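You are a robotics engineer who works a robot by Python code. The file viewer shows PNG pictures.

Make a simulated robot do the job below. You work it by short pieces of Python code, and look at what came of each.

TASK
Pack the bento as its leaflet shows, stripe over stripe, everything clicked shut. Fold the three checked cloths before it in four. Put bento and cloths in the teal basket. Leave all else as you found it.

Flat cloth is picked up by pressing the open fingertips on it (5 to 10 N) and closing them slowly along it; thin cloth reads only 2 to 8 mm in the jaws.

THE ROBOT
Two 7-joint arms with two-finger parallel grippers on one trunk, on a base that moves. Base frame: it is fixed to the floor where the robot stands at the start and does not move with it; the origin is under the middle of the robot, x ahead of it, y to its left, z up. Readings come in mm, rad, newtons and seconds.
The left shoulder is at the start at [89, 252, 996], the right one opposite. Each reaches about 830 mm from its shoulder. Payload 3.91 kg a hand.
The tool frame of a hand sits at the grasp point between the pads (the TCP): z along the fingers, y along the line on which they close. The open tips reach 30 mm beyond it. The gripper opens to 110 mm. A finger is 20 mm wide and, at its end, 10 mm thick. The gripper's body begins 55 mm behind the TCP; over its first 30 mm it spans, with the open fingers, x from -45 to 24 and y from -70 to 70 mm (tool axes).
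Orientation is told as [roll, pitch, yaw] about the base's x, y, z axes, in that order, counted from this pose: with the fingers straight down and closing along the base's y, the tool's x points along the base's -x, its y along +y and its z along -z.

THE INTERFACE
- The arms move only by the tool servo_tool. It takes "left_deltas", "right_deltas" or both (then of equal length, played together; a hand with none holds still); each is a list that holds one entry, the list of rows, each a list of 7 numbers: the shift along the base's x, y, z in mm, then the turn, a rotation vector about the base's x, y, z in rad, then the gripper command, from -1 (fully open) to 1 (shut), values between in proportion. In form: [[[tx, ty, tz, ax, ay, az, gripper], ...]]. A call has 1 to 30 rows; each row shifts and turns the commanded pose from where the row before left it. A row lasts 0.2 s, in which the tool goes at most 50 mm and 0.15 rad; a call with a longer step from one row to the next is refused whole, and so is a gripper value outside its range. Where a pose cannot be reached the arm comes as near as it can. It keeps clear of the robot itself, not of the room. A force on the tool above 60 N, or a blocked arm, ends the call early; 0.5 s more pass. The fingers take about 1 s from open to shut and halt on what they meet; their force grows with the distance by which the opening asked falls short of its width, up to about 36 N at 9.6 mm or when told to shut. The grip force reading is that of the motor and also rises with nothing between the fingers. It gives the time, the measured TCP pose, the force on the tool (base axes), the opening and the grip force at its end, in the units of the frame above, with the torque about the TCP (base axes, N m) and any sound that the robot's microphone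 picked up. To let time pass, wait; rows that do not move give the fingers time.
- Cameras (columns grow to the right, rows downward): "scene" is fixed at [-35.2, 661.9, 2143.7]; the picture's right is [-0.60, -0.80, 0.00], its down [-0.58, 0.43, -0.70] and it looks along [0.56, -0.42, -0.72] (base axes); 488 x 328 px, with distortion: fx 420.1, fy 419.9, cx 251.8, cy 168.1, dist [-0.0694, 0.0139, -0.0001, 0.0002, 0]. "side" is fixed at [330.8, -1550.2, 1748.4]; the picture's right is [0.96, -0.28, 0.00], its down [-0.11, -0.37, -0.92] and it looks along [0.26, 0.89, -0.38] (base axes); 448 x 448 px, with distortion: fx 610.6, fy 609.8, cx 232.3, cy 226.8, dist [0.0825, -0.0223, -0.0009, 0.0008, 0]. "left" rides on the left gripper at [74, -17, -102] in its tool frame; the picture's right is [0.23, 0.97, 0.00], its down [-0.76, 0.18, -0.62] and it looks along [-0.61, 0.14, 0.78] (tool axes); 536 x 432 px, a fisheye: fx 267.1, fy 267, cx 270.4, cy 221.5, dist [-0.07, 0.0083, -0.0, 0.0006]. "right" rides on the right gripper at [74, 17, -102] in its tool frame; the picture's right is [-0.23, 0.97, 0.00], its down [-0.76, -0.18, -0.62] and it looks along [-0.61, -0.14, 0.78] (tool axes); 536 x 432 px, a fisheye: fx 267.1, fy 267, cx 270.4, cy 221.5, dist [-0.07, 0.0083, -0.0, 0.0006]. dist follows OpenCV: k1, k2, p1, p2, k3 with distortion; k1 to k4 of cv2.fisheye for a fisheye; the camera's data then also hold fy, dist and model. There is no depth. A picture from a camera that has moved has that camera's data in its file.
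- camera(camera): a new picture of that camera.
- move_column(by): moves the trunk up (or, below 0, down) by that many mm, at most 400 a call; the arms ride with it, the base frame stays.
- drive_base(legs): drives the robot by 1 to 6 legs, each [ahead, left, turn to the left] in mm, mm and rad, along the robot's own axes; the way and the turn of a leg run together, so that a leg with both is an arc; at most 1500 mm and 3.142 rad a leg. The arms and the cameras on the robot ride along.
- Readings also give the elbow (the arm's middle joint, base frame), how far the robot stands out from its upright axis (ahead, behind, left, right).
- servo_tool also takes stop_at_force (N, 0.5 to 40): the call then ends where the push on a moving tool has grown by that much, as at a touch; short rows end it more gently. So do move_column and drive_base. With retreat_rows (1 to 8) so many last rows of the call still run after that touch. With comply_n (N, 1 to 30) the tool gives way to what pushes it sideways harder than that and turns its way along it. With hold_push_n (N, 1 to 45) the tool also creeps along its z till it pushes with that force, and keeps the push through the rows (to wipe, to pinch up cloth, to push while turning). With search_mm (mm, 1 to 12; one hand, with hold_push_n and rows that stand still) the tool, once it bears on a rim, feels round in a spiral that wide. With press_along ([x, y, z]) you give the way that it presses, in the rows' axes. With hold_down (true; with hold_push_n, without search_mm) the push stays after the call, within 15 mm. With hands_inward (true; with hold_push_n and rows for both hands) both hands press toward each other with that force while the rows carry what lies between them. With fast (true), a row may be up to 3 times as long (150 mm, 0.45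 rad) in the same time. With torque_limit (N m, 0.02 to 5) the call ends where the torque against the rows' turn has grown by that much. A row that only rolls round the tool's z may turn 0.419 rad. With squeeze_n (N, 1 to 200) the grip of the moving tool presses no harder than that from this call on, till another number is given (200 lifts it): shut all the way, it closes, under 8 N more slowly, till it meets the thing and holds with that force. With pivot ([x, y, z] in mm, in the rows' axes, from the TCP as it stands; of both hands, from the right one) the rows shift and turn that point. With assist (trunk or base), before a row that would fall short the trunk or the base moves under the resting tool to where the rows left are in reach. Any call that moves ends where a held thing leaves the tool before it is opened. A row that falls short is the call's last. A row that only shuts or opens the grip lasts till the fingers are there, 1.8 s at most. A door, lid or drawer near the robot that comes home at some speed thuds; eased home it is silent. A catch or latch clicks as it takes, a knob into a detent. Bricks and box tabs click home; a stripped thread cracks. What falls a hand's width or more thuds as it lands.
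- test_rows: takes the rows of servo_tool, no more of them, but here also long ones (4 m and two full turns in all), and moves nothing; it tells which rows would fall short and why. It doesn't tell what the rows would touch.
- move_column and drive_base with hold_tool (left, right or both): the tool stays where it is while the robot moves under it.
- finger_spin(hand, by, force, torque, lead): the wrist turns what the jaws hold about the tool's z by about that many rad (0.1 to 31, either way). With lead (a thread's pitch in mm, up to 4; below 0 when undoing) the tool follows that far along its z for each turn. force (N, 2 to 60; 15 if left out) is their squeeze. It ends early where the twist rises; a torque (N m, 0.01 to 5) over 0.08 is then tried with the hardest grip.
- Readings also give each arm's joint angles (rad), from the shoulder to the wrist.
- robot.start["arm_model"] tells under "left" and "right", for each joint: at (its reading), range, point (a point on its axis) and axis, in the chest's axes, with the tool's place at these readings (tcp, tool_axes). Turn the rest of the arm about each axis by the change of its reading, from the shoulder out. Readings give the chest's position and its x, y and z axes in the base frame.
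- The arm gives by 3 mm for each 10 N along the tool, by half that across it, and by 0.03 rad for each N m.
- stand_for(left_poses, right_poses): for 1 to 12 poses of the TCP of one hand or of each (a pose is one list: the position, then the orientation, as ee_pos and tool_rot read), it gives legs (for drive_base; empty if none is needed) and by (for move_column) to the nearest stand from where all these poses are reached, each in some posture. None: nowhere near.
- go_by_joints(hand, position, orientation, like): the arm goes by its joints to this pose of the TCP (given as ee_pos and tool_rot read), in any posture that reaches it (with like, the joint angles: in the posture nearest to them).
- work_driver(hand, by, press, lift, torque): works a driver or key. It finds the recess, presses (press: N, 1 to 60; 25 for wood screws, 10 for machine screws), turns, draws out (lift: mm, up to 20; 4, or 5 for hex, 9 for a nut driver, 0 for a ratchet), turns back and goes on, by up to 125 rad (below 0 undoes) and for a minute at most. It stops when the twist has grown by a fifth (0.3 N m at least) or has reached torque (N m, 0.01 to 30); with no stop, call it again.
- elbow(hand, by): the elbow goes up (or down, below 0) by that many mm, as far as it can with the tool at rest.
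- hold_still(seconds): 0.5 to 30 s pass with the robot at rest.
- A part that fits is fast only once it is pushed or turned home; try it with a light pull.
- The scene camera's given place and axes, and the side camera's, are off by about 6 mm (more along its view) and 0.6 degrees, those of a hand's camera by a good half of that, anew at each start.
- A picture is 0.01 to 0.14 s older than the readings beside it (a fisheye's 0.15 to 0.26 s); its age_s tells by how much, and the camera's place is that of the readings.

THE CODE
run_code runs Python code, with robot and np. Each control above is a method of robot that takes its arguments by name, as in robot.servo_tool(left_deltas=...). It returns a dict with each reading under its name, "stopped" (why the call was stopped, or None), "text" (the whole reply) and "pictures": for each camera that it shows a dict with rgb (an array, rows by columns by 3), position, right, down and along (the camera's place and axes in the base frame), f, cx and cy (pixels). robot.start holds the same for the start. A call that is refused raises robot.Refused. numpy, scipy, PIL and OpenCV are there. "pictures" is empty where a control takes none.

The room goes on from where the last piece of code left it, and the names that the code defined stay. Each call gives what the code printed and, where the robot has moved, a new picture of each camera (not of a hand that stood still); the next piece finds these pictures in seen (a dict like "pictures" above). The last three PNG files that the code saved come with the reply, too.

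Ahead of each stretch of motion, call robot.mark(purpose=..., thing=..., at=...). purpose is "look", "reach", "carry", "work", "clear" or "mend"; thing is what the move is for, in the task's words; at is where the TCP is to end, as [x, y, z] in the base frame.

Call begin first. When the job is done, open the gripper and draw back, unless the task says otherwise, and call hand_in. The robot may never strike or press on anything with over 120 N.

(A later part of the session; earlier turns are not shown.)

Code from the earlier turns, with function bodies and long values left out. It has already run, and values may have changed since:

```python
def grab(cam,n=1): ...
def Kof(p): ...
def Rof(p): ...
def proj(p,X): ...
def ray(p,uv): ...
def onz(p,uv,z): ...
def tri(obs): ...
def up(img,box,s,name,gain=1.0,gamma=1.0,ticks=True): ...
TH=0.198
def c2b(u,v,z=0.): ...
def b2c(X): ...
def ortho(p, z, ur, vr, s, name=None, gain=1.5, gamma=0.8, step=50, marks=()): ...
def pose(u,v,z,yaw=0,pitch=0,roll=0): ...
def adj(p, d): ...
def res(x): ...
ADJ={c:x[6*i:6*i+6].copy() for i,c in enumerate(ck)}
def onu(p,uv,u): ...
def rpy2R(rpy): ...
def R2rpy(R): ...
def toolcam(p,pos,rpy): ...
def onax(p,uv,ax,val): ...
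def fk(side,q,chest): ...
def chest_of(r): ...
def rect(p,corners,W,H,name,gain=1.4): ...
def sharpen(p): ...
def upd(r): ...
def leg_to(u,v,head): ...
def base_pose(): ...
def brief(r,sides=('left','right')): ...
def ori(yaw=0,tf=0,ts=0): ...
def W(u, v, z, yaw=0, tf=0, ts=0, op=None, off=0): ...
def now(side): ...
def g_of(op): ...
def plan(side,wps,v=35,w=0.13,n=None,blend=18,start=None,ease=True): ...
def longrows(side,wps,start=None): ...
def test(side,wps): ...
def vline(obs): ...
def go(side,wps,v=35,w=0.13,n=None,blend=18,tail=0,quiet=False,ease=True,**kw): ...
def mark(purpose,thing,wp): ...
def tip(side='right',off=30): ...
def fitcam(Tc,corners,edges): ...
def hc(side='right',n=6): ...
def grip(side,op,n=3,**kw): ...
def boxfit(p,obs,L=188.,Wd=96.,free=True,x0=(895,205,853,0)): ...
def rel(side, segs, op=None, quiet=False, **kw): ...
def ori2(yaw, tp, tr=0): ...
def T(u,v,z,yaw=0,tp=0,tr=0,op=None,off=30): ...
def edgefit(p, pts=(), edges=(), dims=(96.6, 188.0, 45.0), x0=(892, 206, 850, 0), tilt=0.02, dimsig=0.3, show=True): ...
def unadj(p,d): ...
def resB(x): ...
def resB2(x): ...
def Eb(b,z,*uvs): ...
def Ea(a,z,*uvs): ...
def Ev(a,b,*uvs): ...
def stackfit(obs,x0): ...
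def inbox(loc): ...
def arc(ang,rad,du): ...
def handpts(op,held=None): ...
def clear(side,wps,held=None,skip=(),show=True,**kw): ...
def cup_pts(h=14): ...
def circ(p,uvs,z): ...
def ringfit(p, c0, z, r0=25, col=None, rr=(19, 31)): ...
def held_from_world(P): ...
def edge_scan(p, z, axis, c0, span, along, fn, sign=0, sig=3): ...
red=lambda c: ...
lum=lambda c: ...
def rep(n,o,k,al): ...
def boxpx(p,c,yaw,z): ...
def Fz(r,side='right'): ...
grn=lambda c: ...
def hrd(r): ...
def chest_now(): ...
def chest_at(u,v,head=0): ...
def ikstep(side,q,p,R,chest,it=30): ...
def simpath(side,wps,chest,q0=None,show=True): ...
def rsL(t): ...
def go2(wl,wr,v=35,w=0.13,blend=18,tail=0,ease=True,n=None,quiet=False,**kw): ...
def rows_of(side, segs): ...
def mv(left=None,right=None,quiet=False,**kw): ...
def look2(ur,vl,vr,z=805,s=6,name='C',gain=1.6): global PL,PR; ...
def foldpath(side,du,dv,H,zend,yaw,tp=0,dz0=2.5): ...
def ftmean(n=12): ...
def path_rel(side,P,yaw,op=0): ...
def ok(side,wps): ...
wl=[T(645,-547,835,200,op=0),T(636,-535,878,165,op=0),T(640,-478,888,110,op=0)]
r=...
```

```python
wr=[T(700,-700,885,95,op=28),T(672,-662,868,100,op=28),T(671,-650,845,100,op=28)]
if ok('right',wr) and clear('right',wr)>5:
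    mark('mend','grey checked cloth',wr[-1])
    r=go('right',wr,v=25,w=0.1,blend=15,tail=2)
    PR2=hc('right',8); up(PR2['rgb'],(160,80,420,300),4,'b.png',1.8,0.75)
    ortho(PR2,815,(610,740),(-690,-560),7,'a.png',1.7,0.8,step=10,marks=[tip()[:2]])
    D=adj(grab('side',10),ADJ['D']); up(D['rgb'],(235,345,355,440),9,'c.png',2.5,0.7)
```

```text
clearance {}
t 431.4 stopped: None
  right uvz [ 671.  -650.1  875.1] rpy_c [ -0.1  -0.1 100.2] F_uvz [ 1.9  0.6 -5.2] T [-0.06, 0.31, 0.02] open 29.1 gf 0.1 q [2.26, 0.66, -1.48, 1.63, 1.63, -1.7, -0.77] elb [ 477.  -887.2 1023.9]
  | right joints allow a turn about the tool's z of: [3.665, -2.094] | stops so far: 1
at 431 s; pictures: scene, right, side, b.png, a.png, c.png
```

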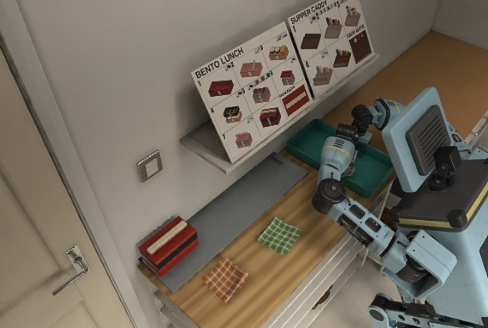

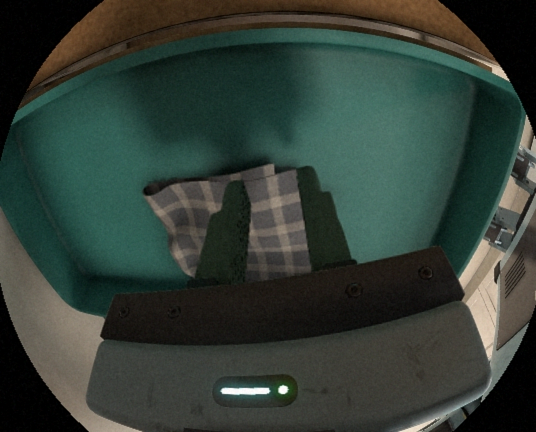

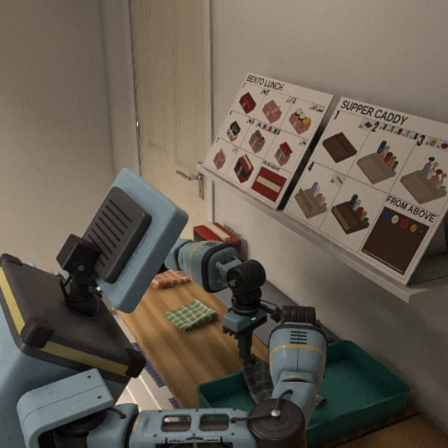

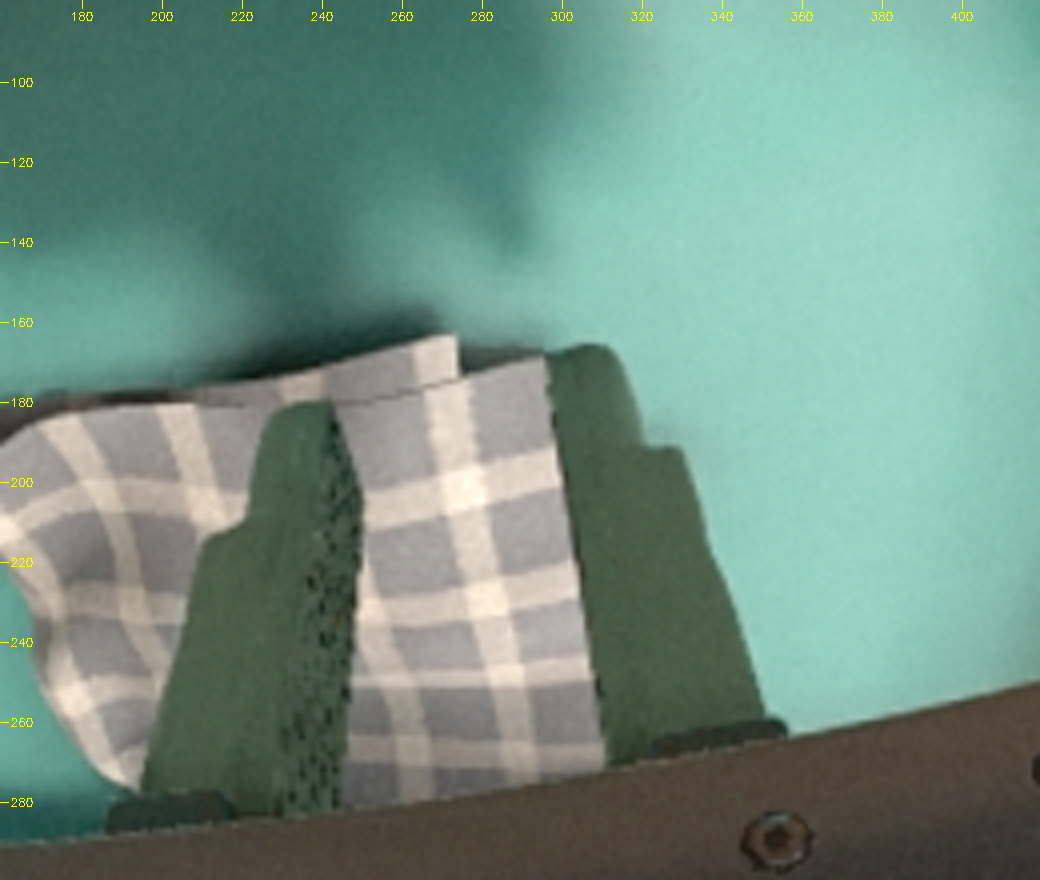

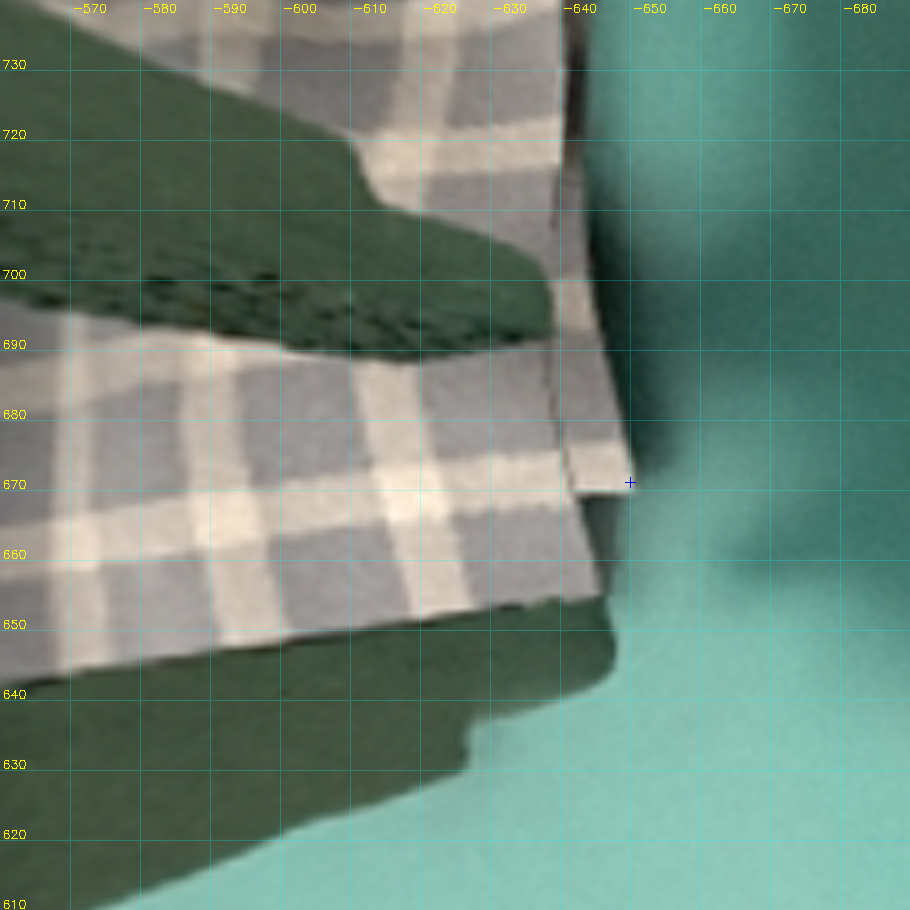

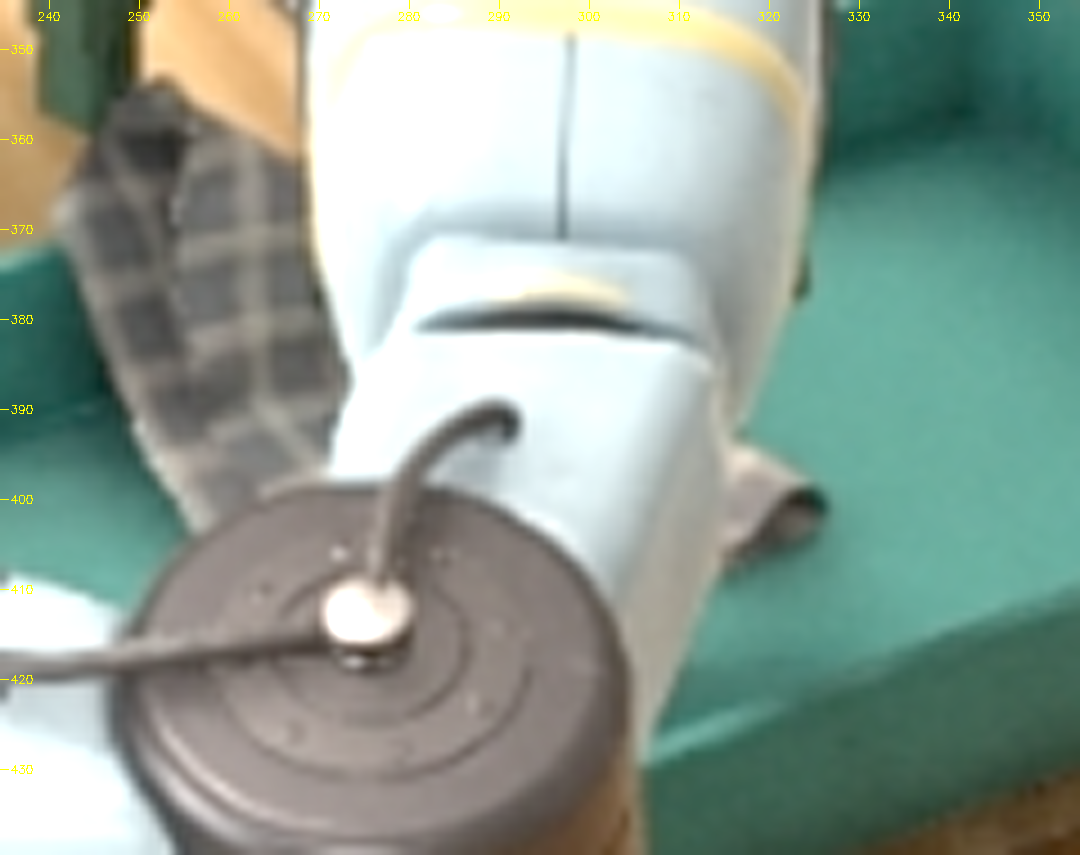

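```python
print([np.round(j['range'],2).tolist() for j in robot.start['arm_model']['left']['joints']] if 'joints' in robot.start['arm_model']['left'] else robot.start['arm_model']['left'])
for tp,tr in [(0,0),(-20,0),(0,-20),(0,20),(-20,-20)]:
    wl=[T(630,-475,990,100,tp/2,tr/2,op=0),T(610,-410,1165,90,tp,tr,op=0)]
    print(tp,tr,np.round(b2c(wl[-1][1][:,2]*100)),test('left',wl))
wr=[T(660,-670,890,95,10,op=40),T(620,-620,940,90,60,op=50),T(610,-480,925,90,68,op=50)]
print(test('right',wr)); clear('right',wr)
simpath('right',wr,chest_now());
```

```text
{'at': [2.49547, 0.68155, -1.18944, 1.886, -1.14197, 2.00852, -1.7942], 'range': [[-1.15192, 2.96706], [-0.40143, 2.56563], [-2.56563, 2.56563], [0.03491, 2.51327], [-2.86234, 2.86234], [-2.00713, 2.00713], [-3.00197, 3.00197]], 'point': [[20.0, 182.0, 0.0], [20.0, 252.0, 0.0], [66.7, 314.9, 61.9], [177.3, 440.1, 227.1], [182.0, 364.8, 296.9], [162.6, 180.8, 394.0], [195.2, 180.5, 349.6]], 'axis': [[0.0, -1.0, 0.0], [-0.7984, 0.0, 0.6021], [-0.4676, -0.6301, -0.62], [0.8823, -0.2891, -0.3716], [0.0928, 0.8806, -0.4648], [0.7866, 0.2214, 0.5765], [-0.5923, 0.0062, 0.8057]], 'slides': [False, False, False, False, False, False, False], 'tcp': [275.1, 179.6, 240.9], 'tool_axes': [[-0.8057, 0.0001, -0.5923], [0.0037, 1.0, -0.0049], [0.5923, -0.0062, -0.8057]]}
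0 0 [   0.    0. -100.] left hand would fall short: row 2 (row 2: joint 1, 6 at its end (1 is at the shoulder); short by 4.0 mm and 0.0 rad; the last pose is in reach with the trunk moved by 50.0 mm; with assist the robot looks for a place from which the rows are in reach)
-20 0 [ -0. -34. -94.] every row is in reach
0 -20 [ 34.  -0. -94.] every row is in reach
0 20 [-34.   0. -94.] left hand would fall short: row 2 (row 2: joint 1, 6 at its end (1 is at the shoulder); short by 56.0 mm and 0.105 rad; the last pose is in reach with the trunk moved by 100.0 mm; with assist the robot looks for a place from which the rows are in reach)
-20 -20 [ 34. -32. -88.] every row is in reach
every row is in reach
clearance {}
r [ 660. -670.  890.] [ 2.3  0.8 -1.4  1.6  1.8 -1.7 -0.8] err 0.0 elb [ 452. -920. 1032.]
r [ 620. -620.  940.] [ 1.9  1.1 -1.1  1.8  2.3 -1.1 -0.9] err 0.0 elb [ 379. -985.  969.]
r [ 610. -480.  925.] [ 1.9  0.8 -1.2  1.9  2.1 -0.8 -0.7] err 0.0 elb [ 437. -930.  940.]
at 431 s; pictures: scene, side
```

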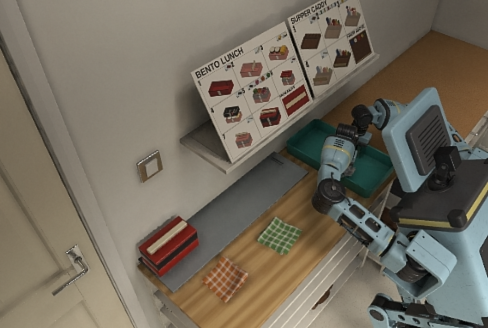

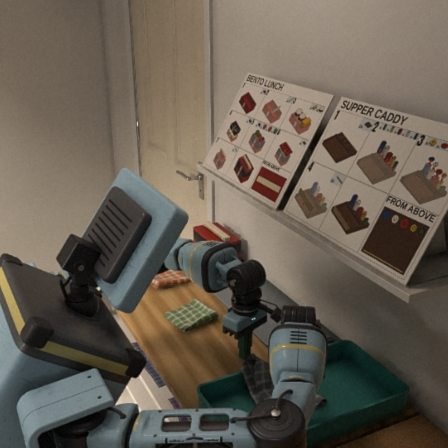

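```python
wl=[T(630,-485,990,100,-10,op=0),T(615,-470,1110,92,-20,op=0),T(610,-395,1170,90,-22,op=0)]
wr=[T(660,-668,890,95,10,op=36),T(625,-640,935,90,45,op=50),T(612,-575,935,90,65,op=50)]
if ok('left',wl) and ok('right',wr) and clear('left',wl)>5 and clear('right',wr)>5:
    mark('mend','grey checked cloth',wl[-1])
    r=go2(wl,wr,v=22,w=0.09,blend=25,tail=4)
    PL=hc('left',6); PR=hc('right',6); D=adj(grab('side',8),ADJ['D']); S=adj(grab('scene',8),ADJ['S'])
    up(PR['rgb'],(100,0,460,432),2.4,'a.png',1.6,0.75); up(D['rgb'],(160,200,300,400),5.5,'b.png',1.8,0.75); up(S['rgb'],(280,90,400,220),8,'c.png',1.5,0.8)
```

```text
clearance {}
clearance {}
t 435.7 stopped: None
  left uvz [ 610.1 -383.3 1197.7] rpy_c [-0.2 21.9 90. ] F_uvz [-0.5 -0.3 -2.1] T [-0.04, -0.05, 0.04] open 1.8 gf 14.5 q [2.73, 0.31, -1.17, 1.14, -1.06, 1.92, -0.42] elb [ 469.3 -126.7 1171. ]
  right uvz [ 611.7 -602.5  948. ] rpy_c [ -0.  -64.8  90. ] F_uvz [-0.2  1.8 -5.7] T [0.63, 0.05, -0.05] open 48.9 gf 0.1 q [1.9, 1.01, -1.08, 1.9, 2.29, -1.0, -0.87] elb [ 391.8 -976.   950. ]
  | left joints allow a turn about the tool's z of: [2.618, -3.491] | right joints allow a turn about the tool's z of: [4.189, -2.269] | stops so far: 1
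  tips [ 610.2 -394.5 1169.9] [ 611.8 -575.4  935.2]
at 440 s; pictures: scene, right, left, side, a.png, b.png, c.png
```

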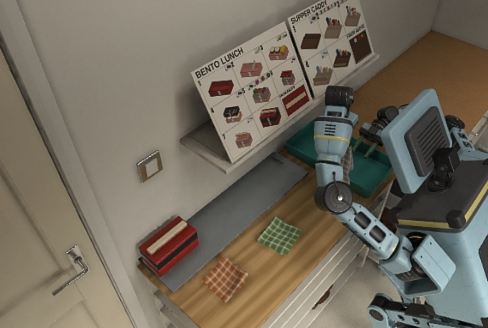

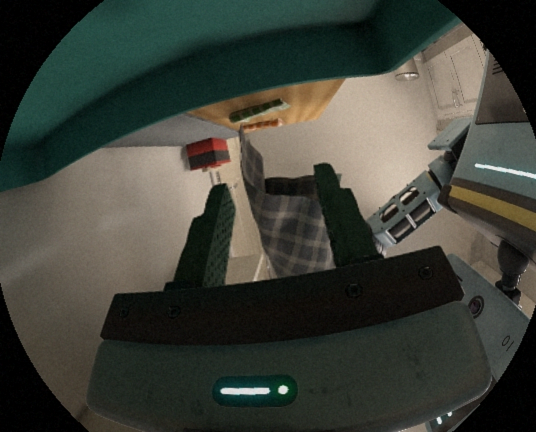

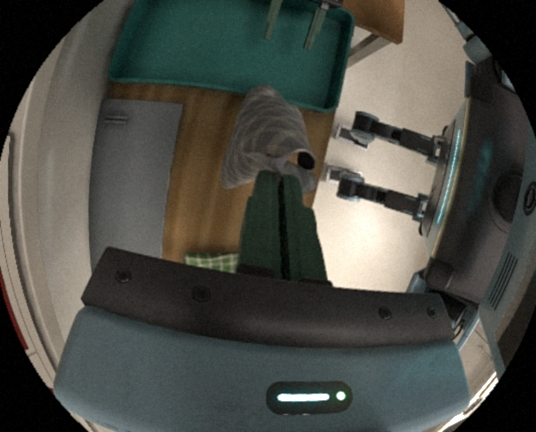

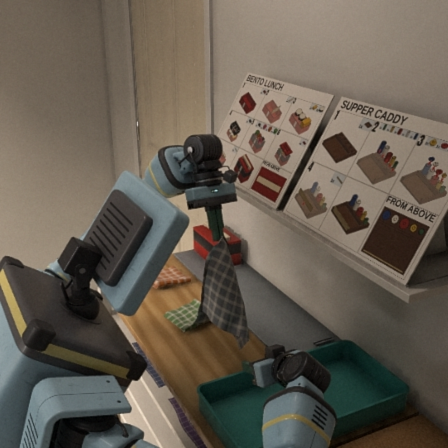

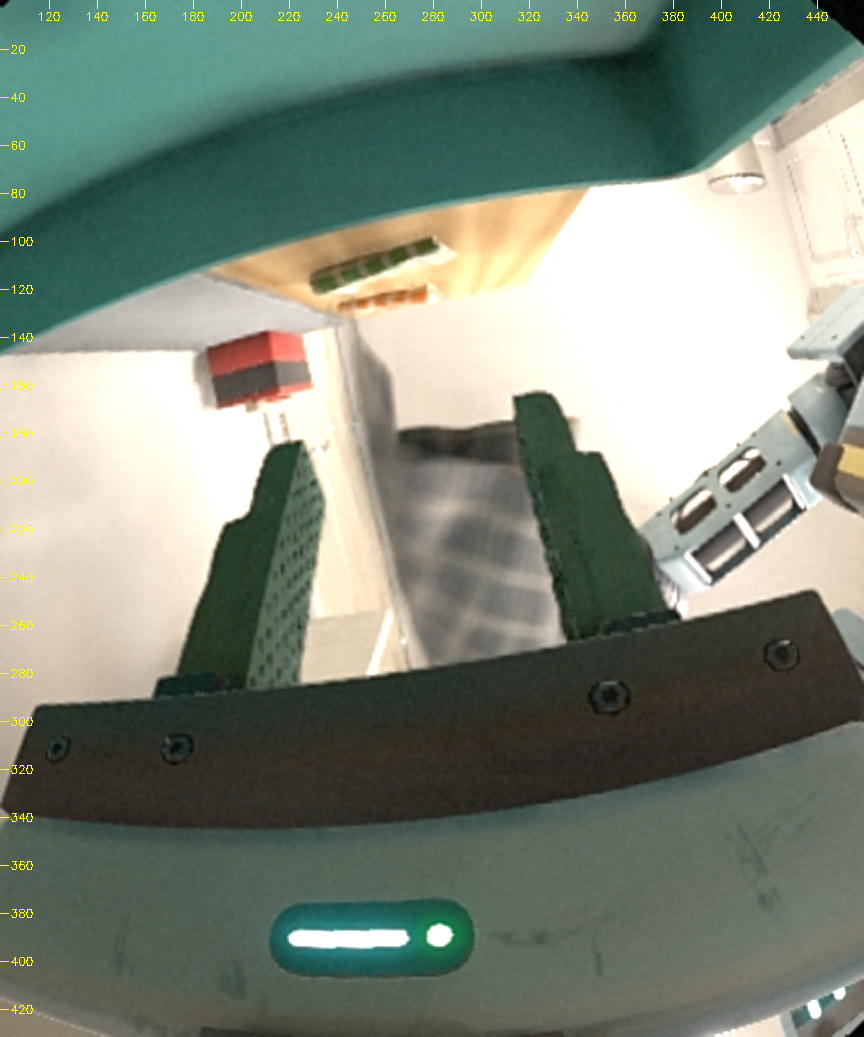

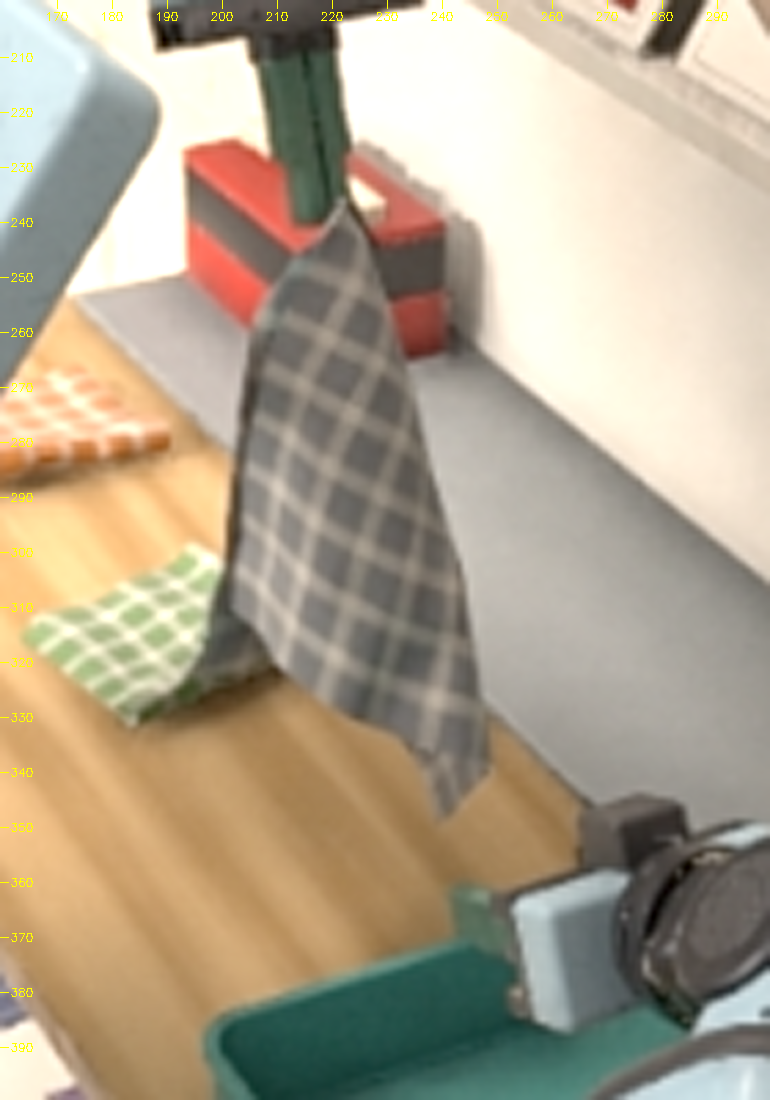

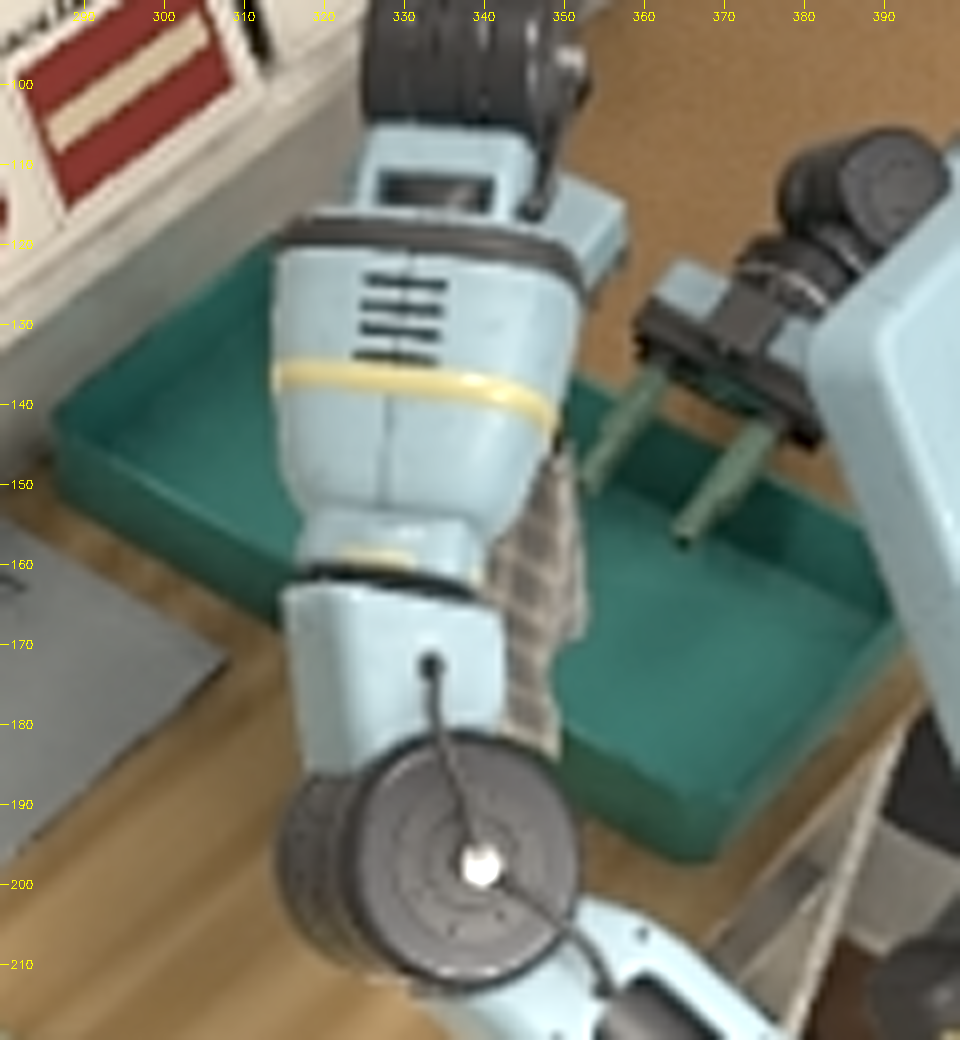

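```python
PL=hc('left',8); PR=hc('right',8); D=adj(grab('side',10),ADJ['D']); S=adj(grab('scene',8),ADJ['S'])
up(PR['rgb'],(220,110,360,290),6,'a.png',1.3,0.8); up(D['rgb'],(180,225,265,360),8,'b.png',1.8,0.75); up(PL['rgb'],(205,70,335,210),8,'c.png',2.0,0.75)
```

```text
at 440 s; pictures: a.png, b.png, c.png
```

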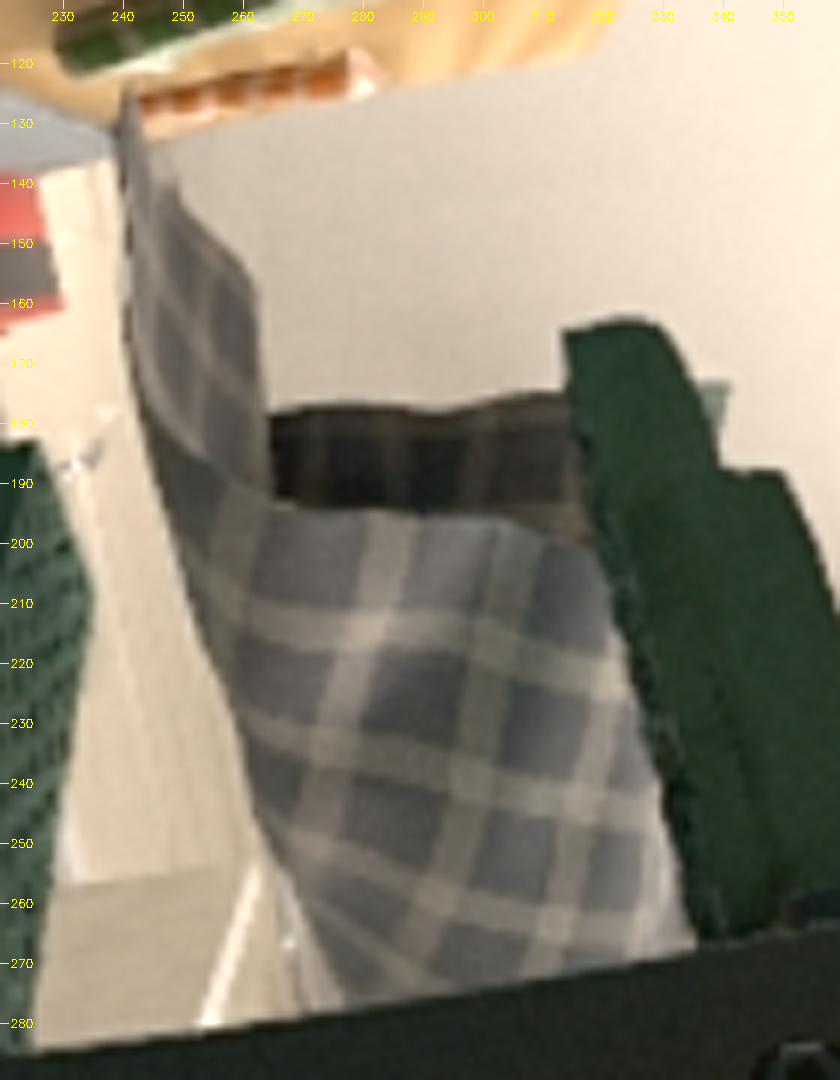

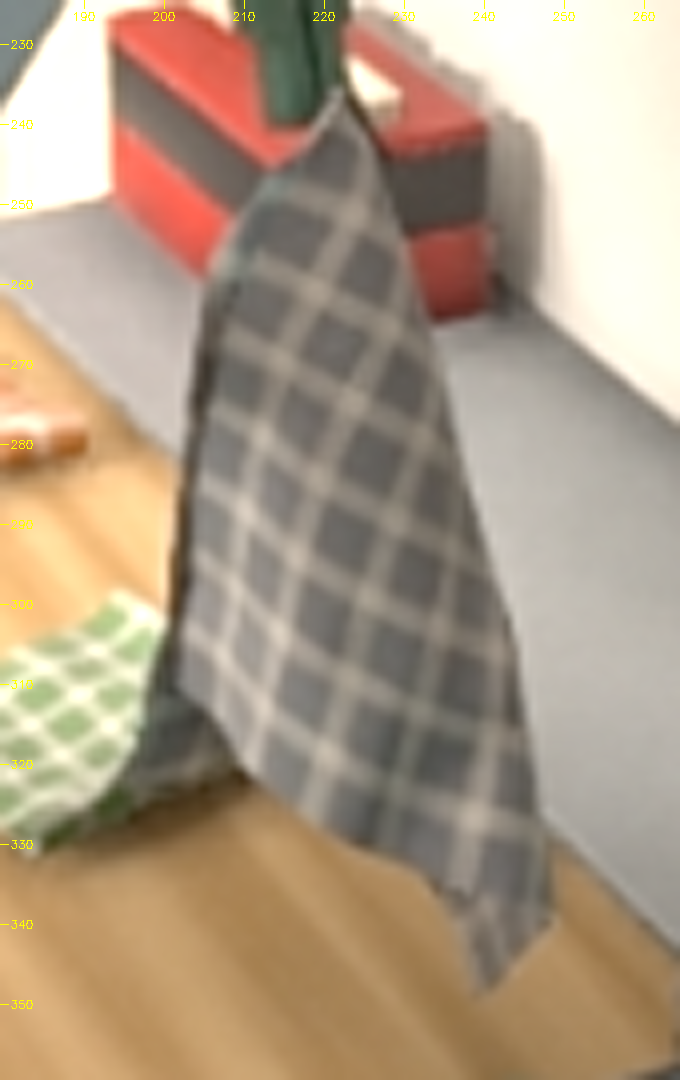

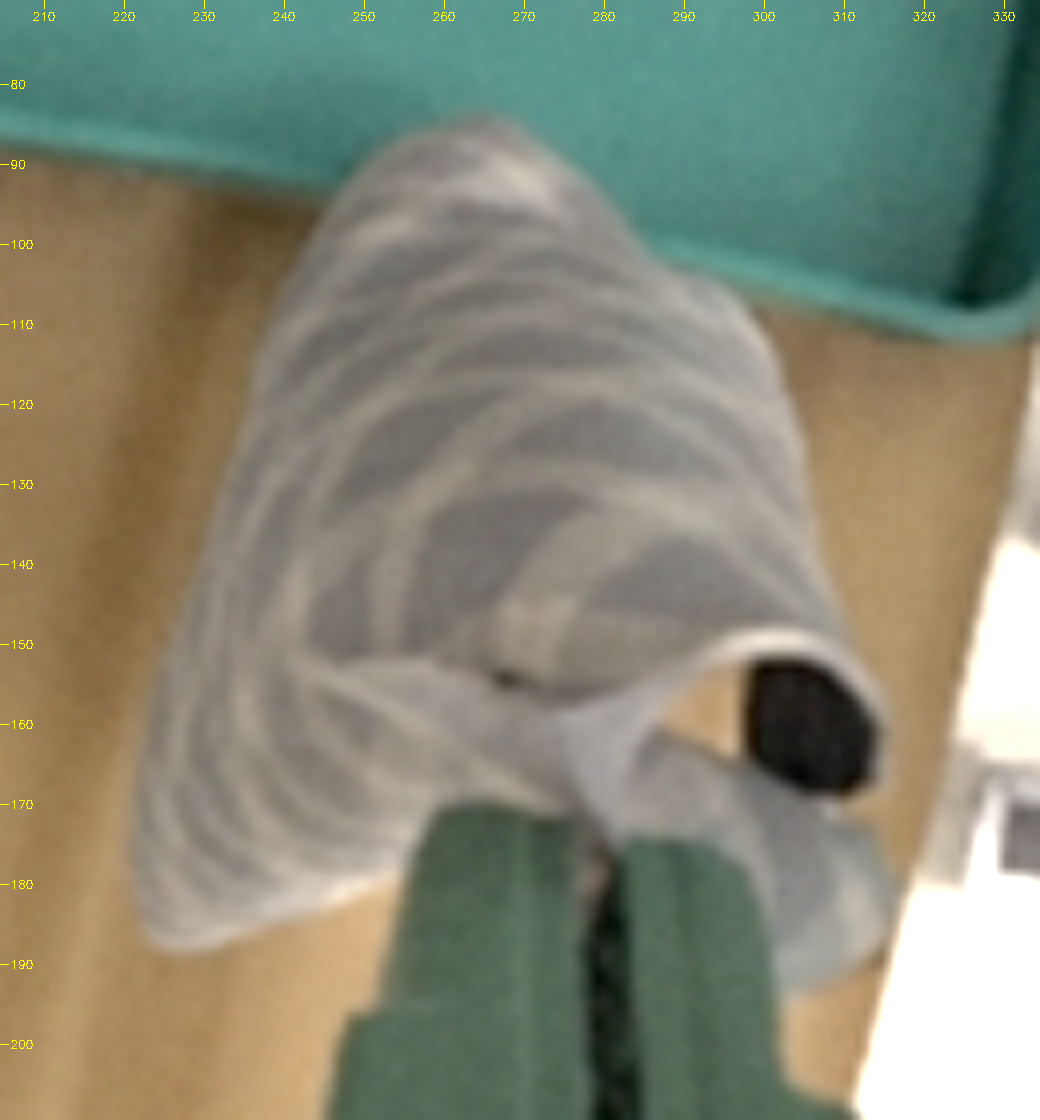

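```python
for nm,o in [('A',[(PR,(319,201)),(D,(202,310))]),('Bp',[(PR,(341,173)),(D,(193,325))]),('low',[(PR,(241,124)),(D,(240,349))]),
             ('A edge 1',[(PR,(304,197)),(D,(211,321))]),('A edge 2',[(PR,(284,196)),(D,(220,328))]),('A edge3',[(PR,(260,191)),(D,(229,332))]),
             ('x1',[(PR,(321,222)),(D,(204.5,304))]),('x2',[(PR,(300,217)),(D,(212,313))])]:
    X,e=tri(o); print(nm,b2c(X),e,'L px',proj(PL,X).round())
```

```text
A [ 574.2 -381.3  983.2] [array([ 1.3, -1.1]), array([ 0.7, -0.6])] L px [[286. 179.]]
Bp [ 542.5 -390.7  952.3] [array([-0.2,  0.2]), array([-0.1,  0.1])] L px [[306. 174.]]
low [ 649.  -434.4  874. ] [array([-1.8,  1.7]), array([-0.8,  0.7])] L px [[239. 130.]]
A edge 1 [ 588.6 -411.5  967.1] [array([ 4.5, -3.9]), array([ 2.3, -1.8])] L px [[279. 153.]]
A edge 2 [ 606.3 -434.   956.6] [array([ 8. , -6.3]), array([ 3.9, -2.5])] L px [[268. 134.]]
A edge3 [ 627.8 -444.3  944.8] [array([ 9.9, -7.1]), array([ 4.7, -2.5])] L px [[254. 124.]]
x1 [ 575.9 -395.4 1007.4] [array([ 2. , -1.7]), array([ 1.1, -0.8])] L px [[290. 170.]]
x2 [ 594.9 -411.2  989.2] [array([ 6.6, -5.2]), array([ 3.5, -2.3])] L px [[276. 153.]]
at 440 s; pictures: none, as the robot has not moved
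```

```python
wl=[T(610,-395,1170,130,-20,op=0),T(610,-395,1170,172,-18,op=0)]
if ok('left',wl):
    mark('mend','grey checked cloth',wl[-1])
    r=go('left',wl,v=22,w=0.09,tail=5)
    PL=hc('left',8); PR=hc('right',8); D=adj(grab('side',10),ADJ['D']); S=adj(grab('scene',8),ADJ['S'])
    up(PR['rgb'],(220,110,360,290),6,'a.png',1.5,0.8); up(D['rgb'],(180,225,265,360),8,'b.png',2.0,0.75); up(PL['rgb'],(205,70,335,210),8,'c.png',2.0,0.75)
```

```text
t 444.6 stopped: None
  left uvz [ 601.7 -393.1 1198.3] rpy_c [ -0.1  18.2 171.8] F_uvz [-0.5  0.3 -0.7] T [-0.05, -0.07, -0.02] open 1.8 gf 14.6 q [2.96, 0.27, -1.46, 1.29, -1.18, 1.87, 0.97] elb [ 430.3 -142.6 1225. ]
  | left joints allow a turn about the tool's z of: [4.014, -1.92] | stops so far: 1
at 448 s; pictures: scene, left, side, a.png, b.png, c.png
```

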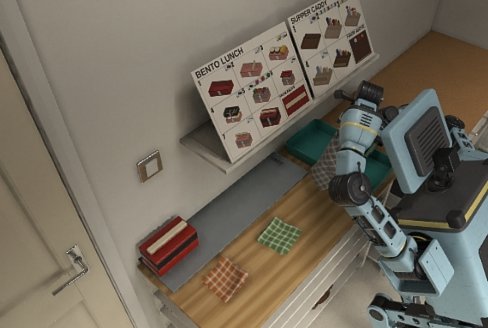

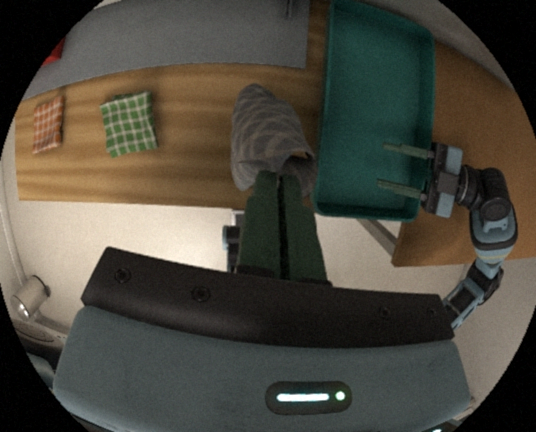

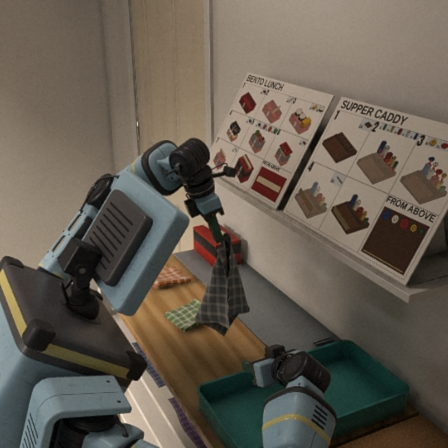

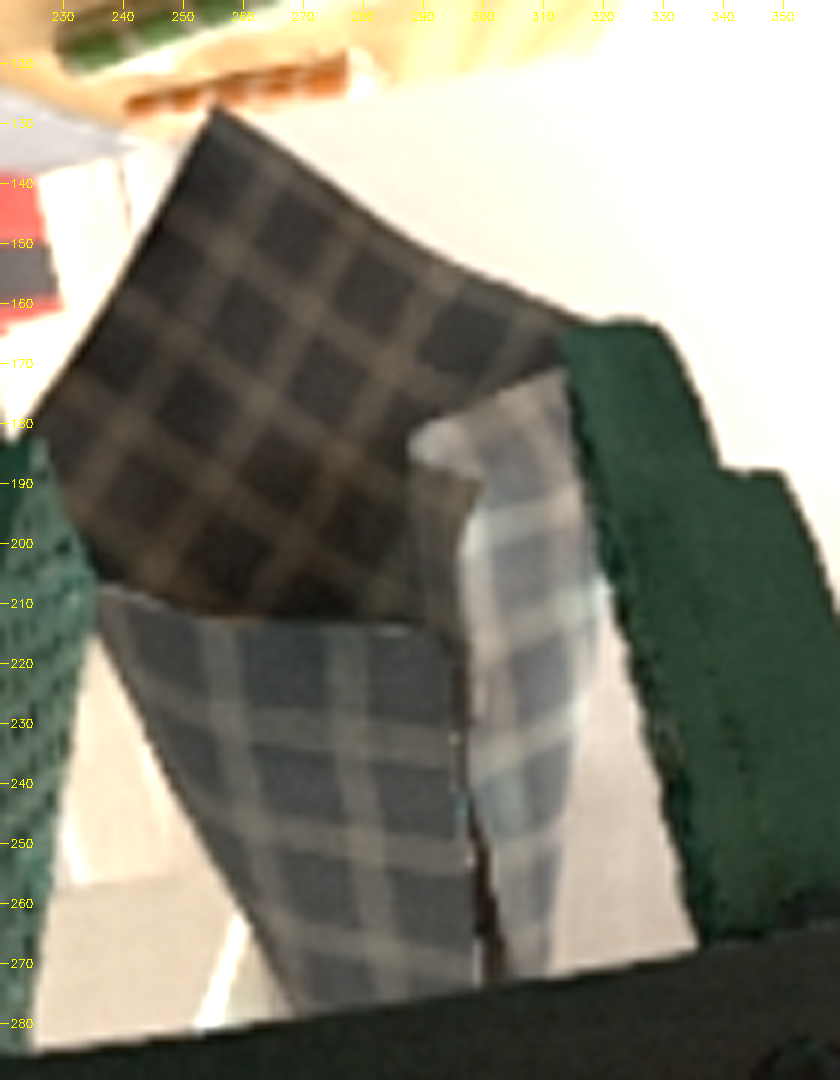

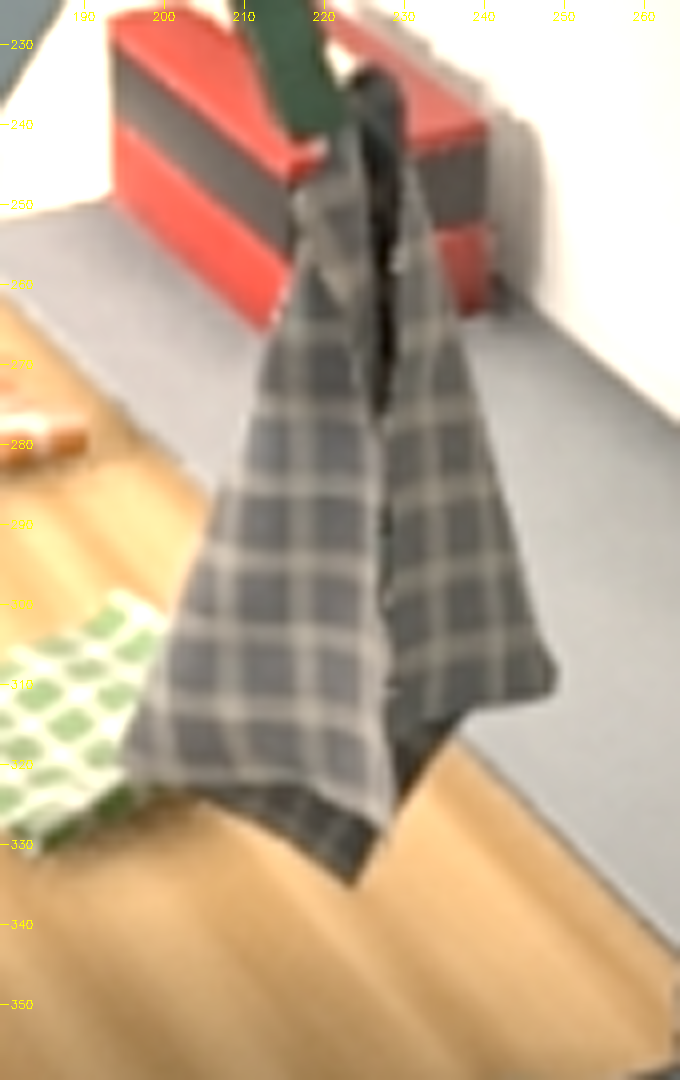

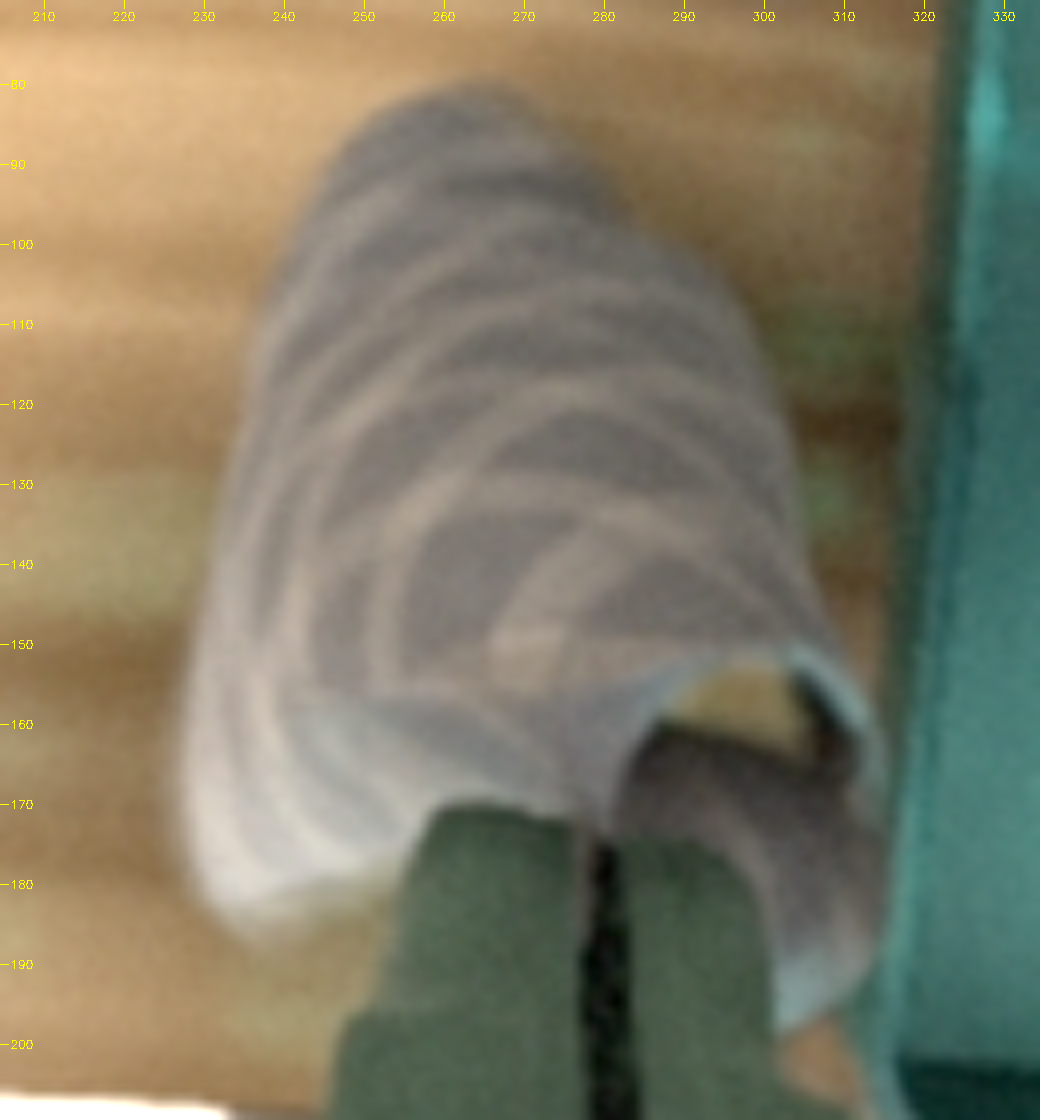

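```python
for nm,o in [('Bp',[(PR,(299,190)),(D,(228.5,328.5))]),('bend',[(PR,(288,182)),(D,(222,324))]),('low',[(PR,(255,127)),(D,(223.5,335))]),
             ('edge up',[(PR,(297,230)),(D,(227.5,306))]),('Aflap',[(PR,(290,214)),(D,(231,316))]),('Aflap2',[(PR,(257,212)),(D,(241,312))])]:
    X,e=tri(o); print(nm,b2c(X),e,'L px',proj(PL,X).round())
print(b2c(PR['position']))
up(PR['rgb'],(270,160,330,250),12,'a.png',1.5,0.8); up(D['rgb'],(205,290,250,340),18,'b.png',2.4,0.75)
```

```text
Bp [ 602.7 -456.8  958. ] [array([-3.5,  3.2]), array([-1.6,  1.3])] L px [[306. 161.]]
bend [ 610.2 -415.3  949.3] [array([-0.2,  0.2]), array([-0.1,  0.1])] L px [[276. 153.]]
low [ 644.7 -351.5  869.7] [array([-1.3,  1.3]), array([-0.8,  0.7])] L px [[234. 126.]]
edge up [ 613.2 -432.  1005.7] [array([-2.9,  2.3]), array([-1.5,  0.9])] L px [[295. 156.]]
Aflap [ 616.7 -443.9  983.1] [array([-2.9,  2.3]), array([-1.4,  0.9])] L px [[301. 152.]]
Aflap2 [ 654.  -427.6  976.6] [array([-2.2,  1.5]), array([-1.1,  0.5])] L px [[290. 122.]]
[ 595.3 -726.4  920. ]
at 448 s; pictures: a.png, b.png
```

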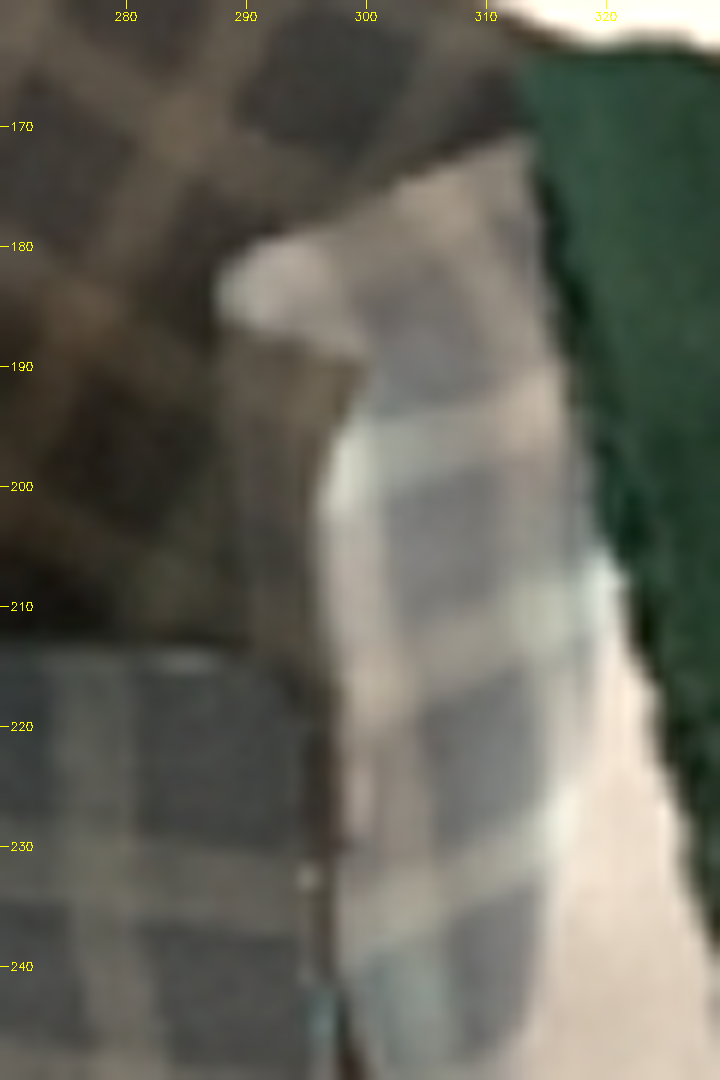

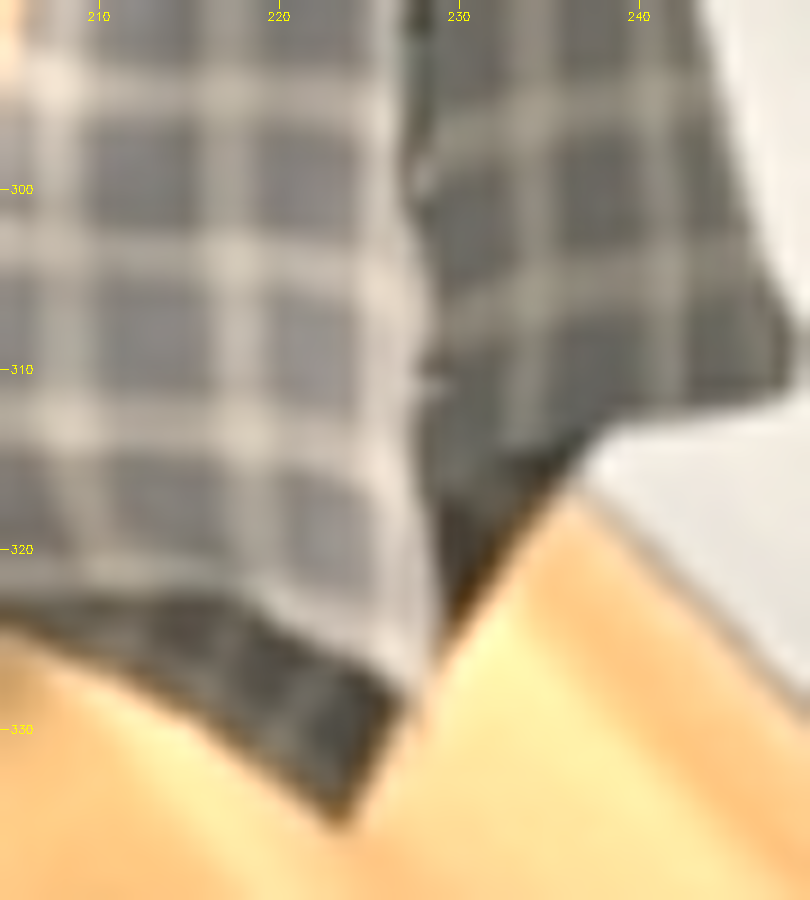

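```python
wr=[T(604,-520,962,90,76,op=40),T(604,-488,965,90,78,op=40)]
if ok('right',wr+[T(605,-432,963,90,78,op=40)]) and clear('right',wr+[T(605,-432,963,90,78,op=40)])>5:
    mark('mend','grey checked cloth',T(605,-432,963,90,78))
    r=go('right',wr,v=20,w=0.08,blend=15,tail=2)
    PR2=hc('right',8); D=adj(grab('side',10),ADJ['D']); PL=hc('left',8)
    up(PR2['rgb'],(190,90,360,280),5.5,'a.png',1.8,0.75); up(D['rgb'],(190,280,280,370),10,'b.png',2.4,0.75);up(PL['rgb'],(240,100,420,220),6,'c.png',2.0,0.75)
```

```text
clearance {}
t 449.3 stopped: None
  right uvz [ 604.5 -517.1  971.1] rpy_c [  0.5 -78.2  89.8] F_uvz [-0.3  2.2 -6.2] T [0.78, 0.05, -0.07] open 39.0 gf 0.1 q [1.84, 0.85, -1.07, 1.95, 2.3, -0.74, -0.83] elb [ 426.4 -940.6  925. ]
  | right joints allow a turn about the tool's z of: [4.189, -2.443] | stops so far: 1
at 450 s; pictures: scene, right, side, a.png, b.png, c.png
```

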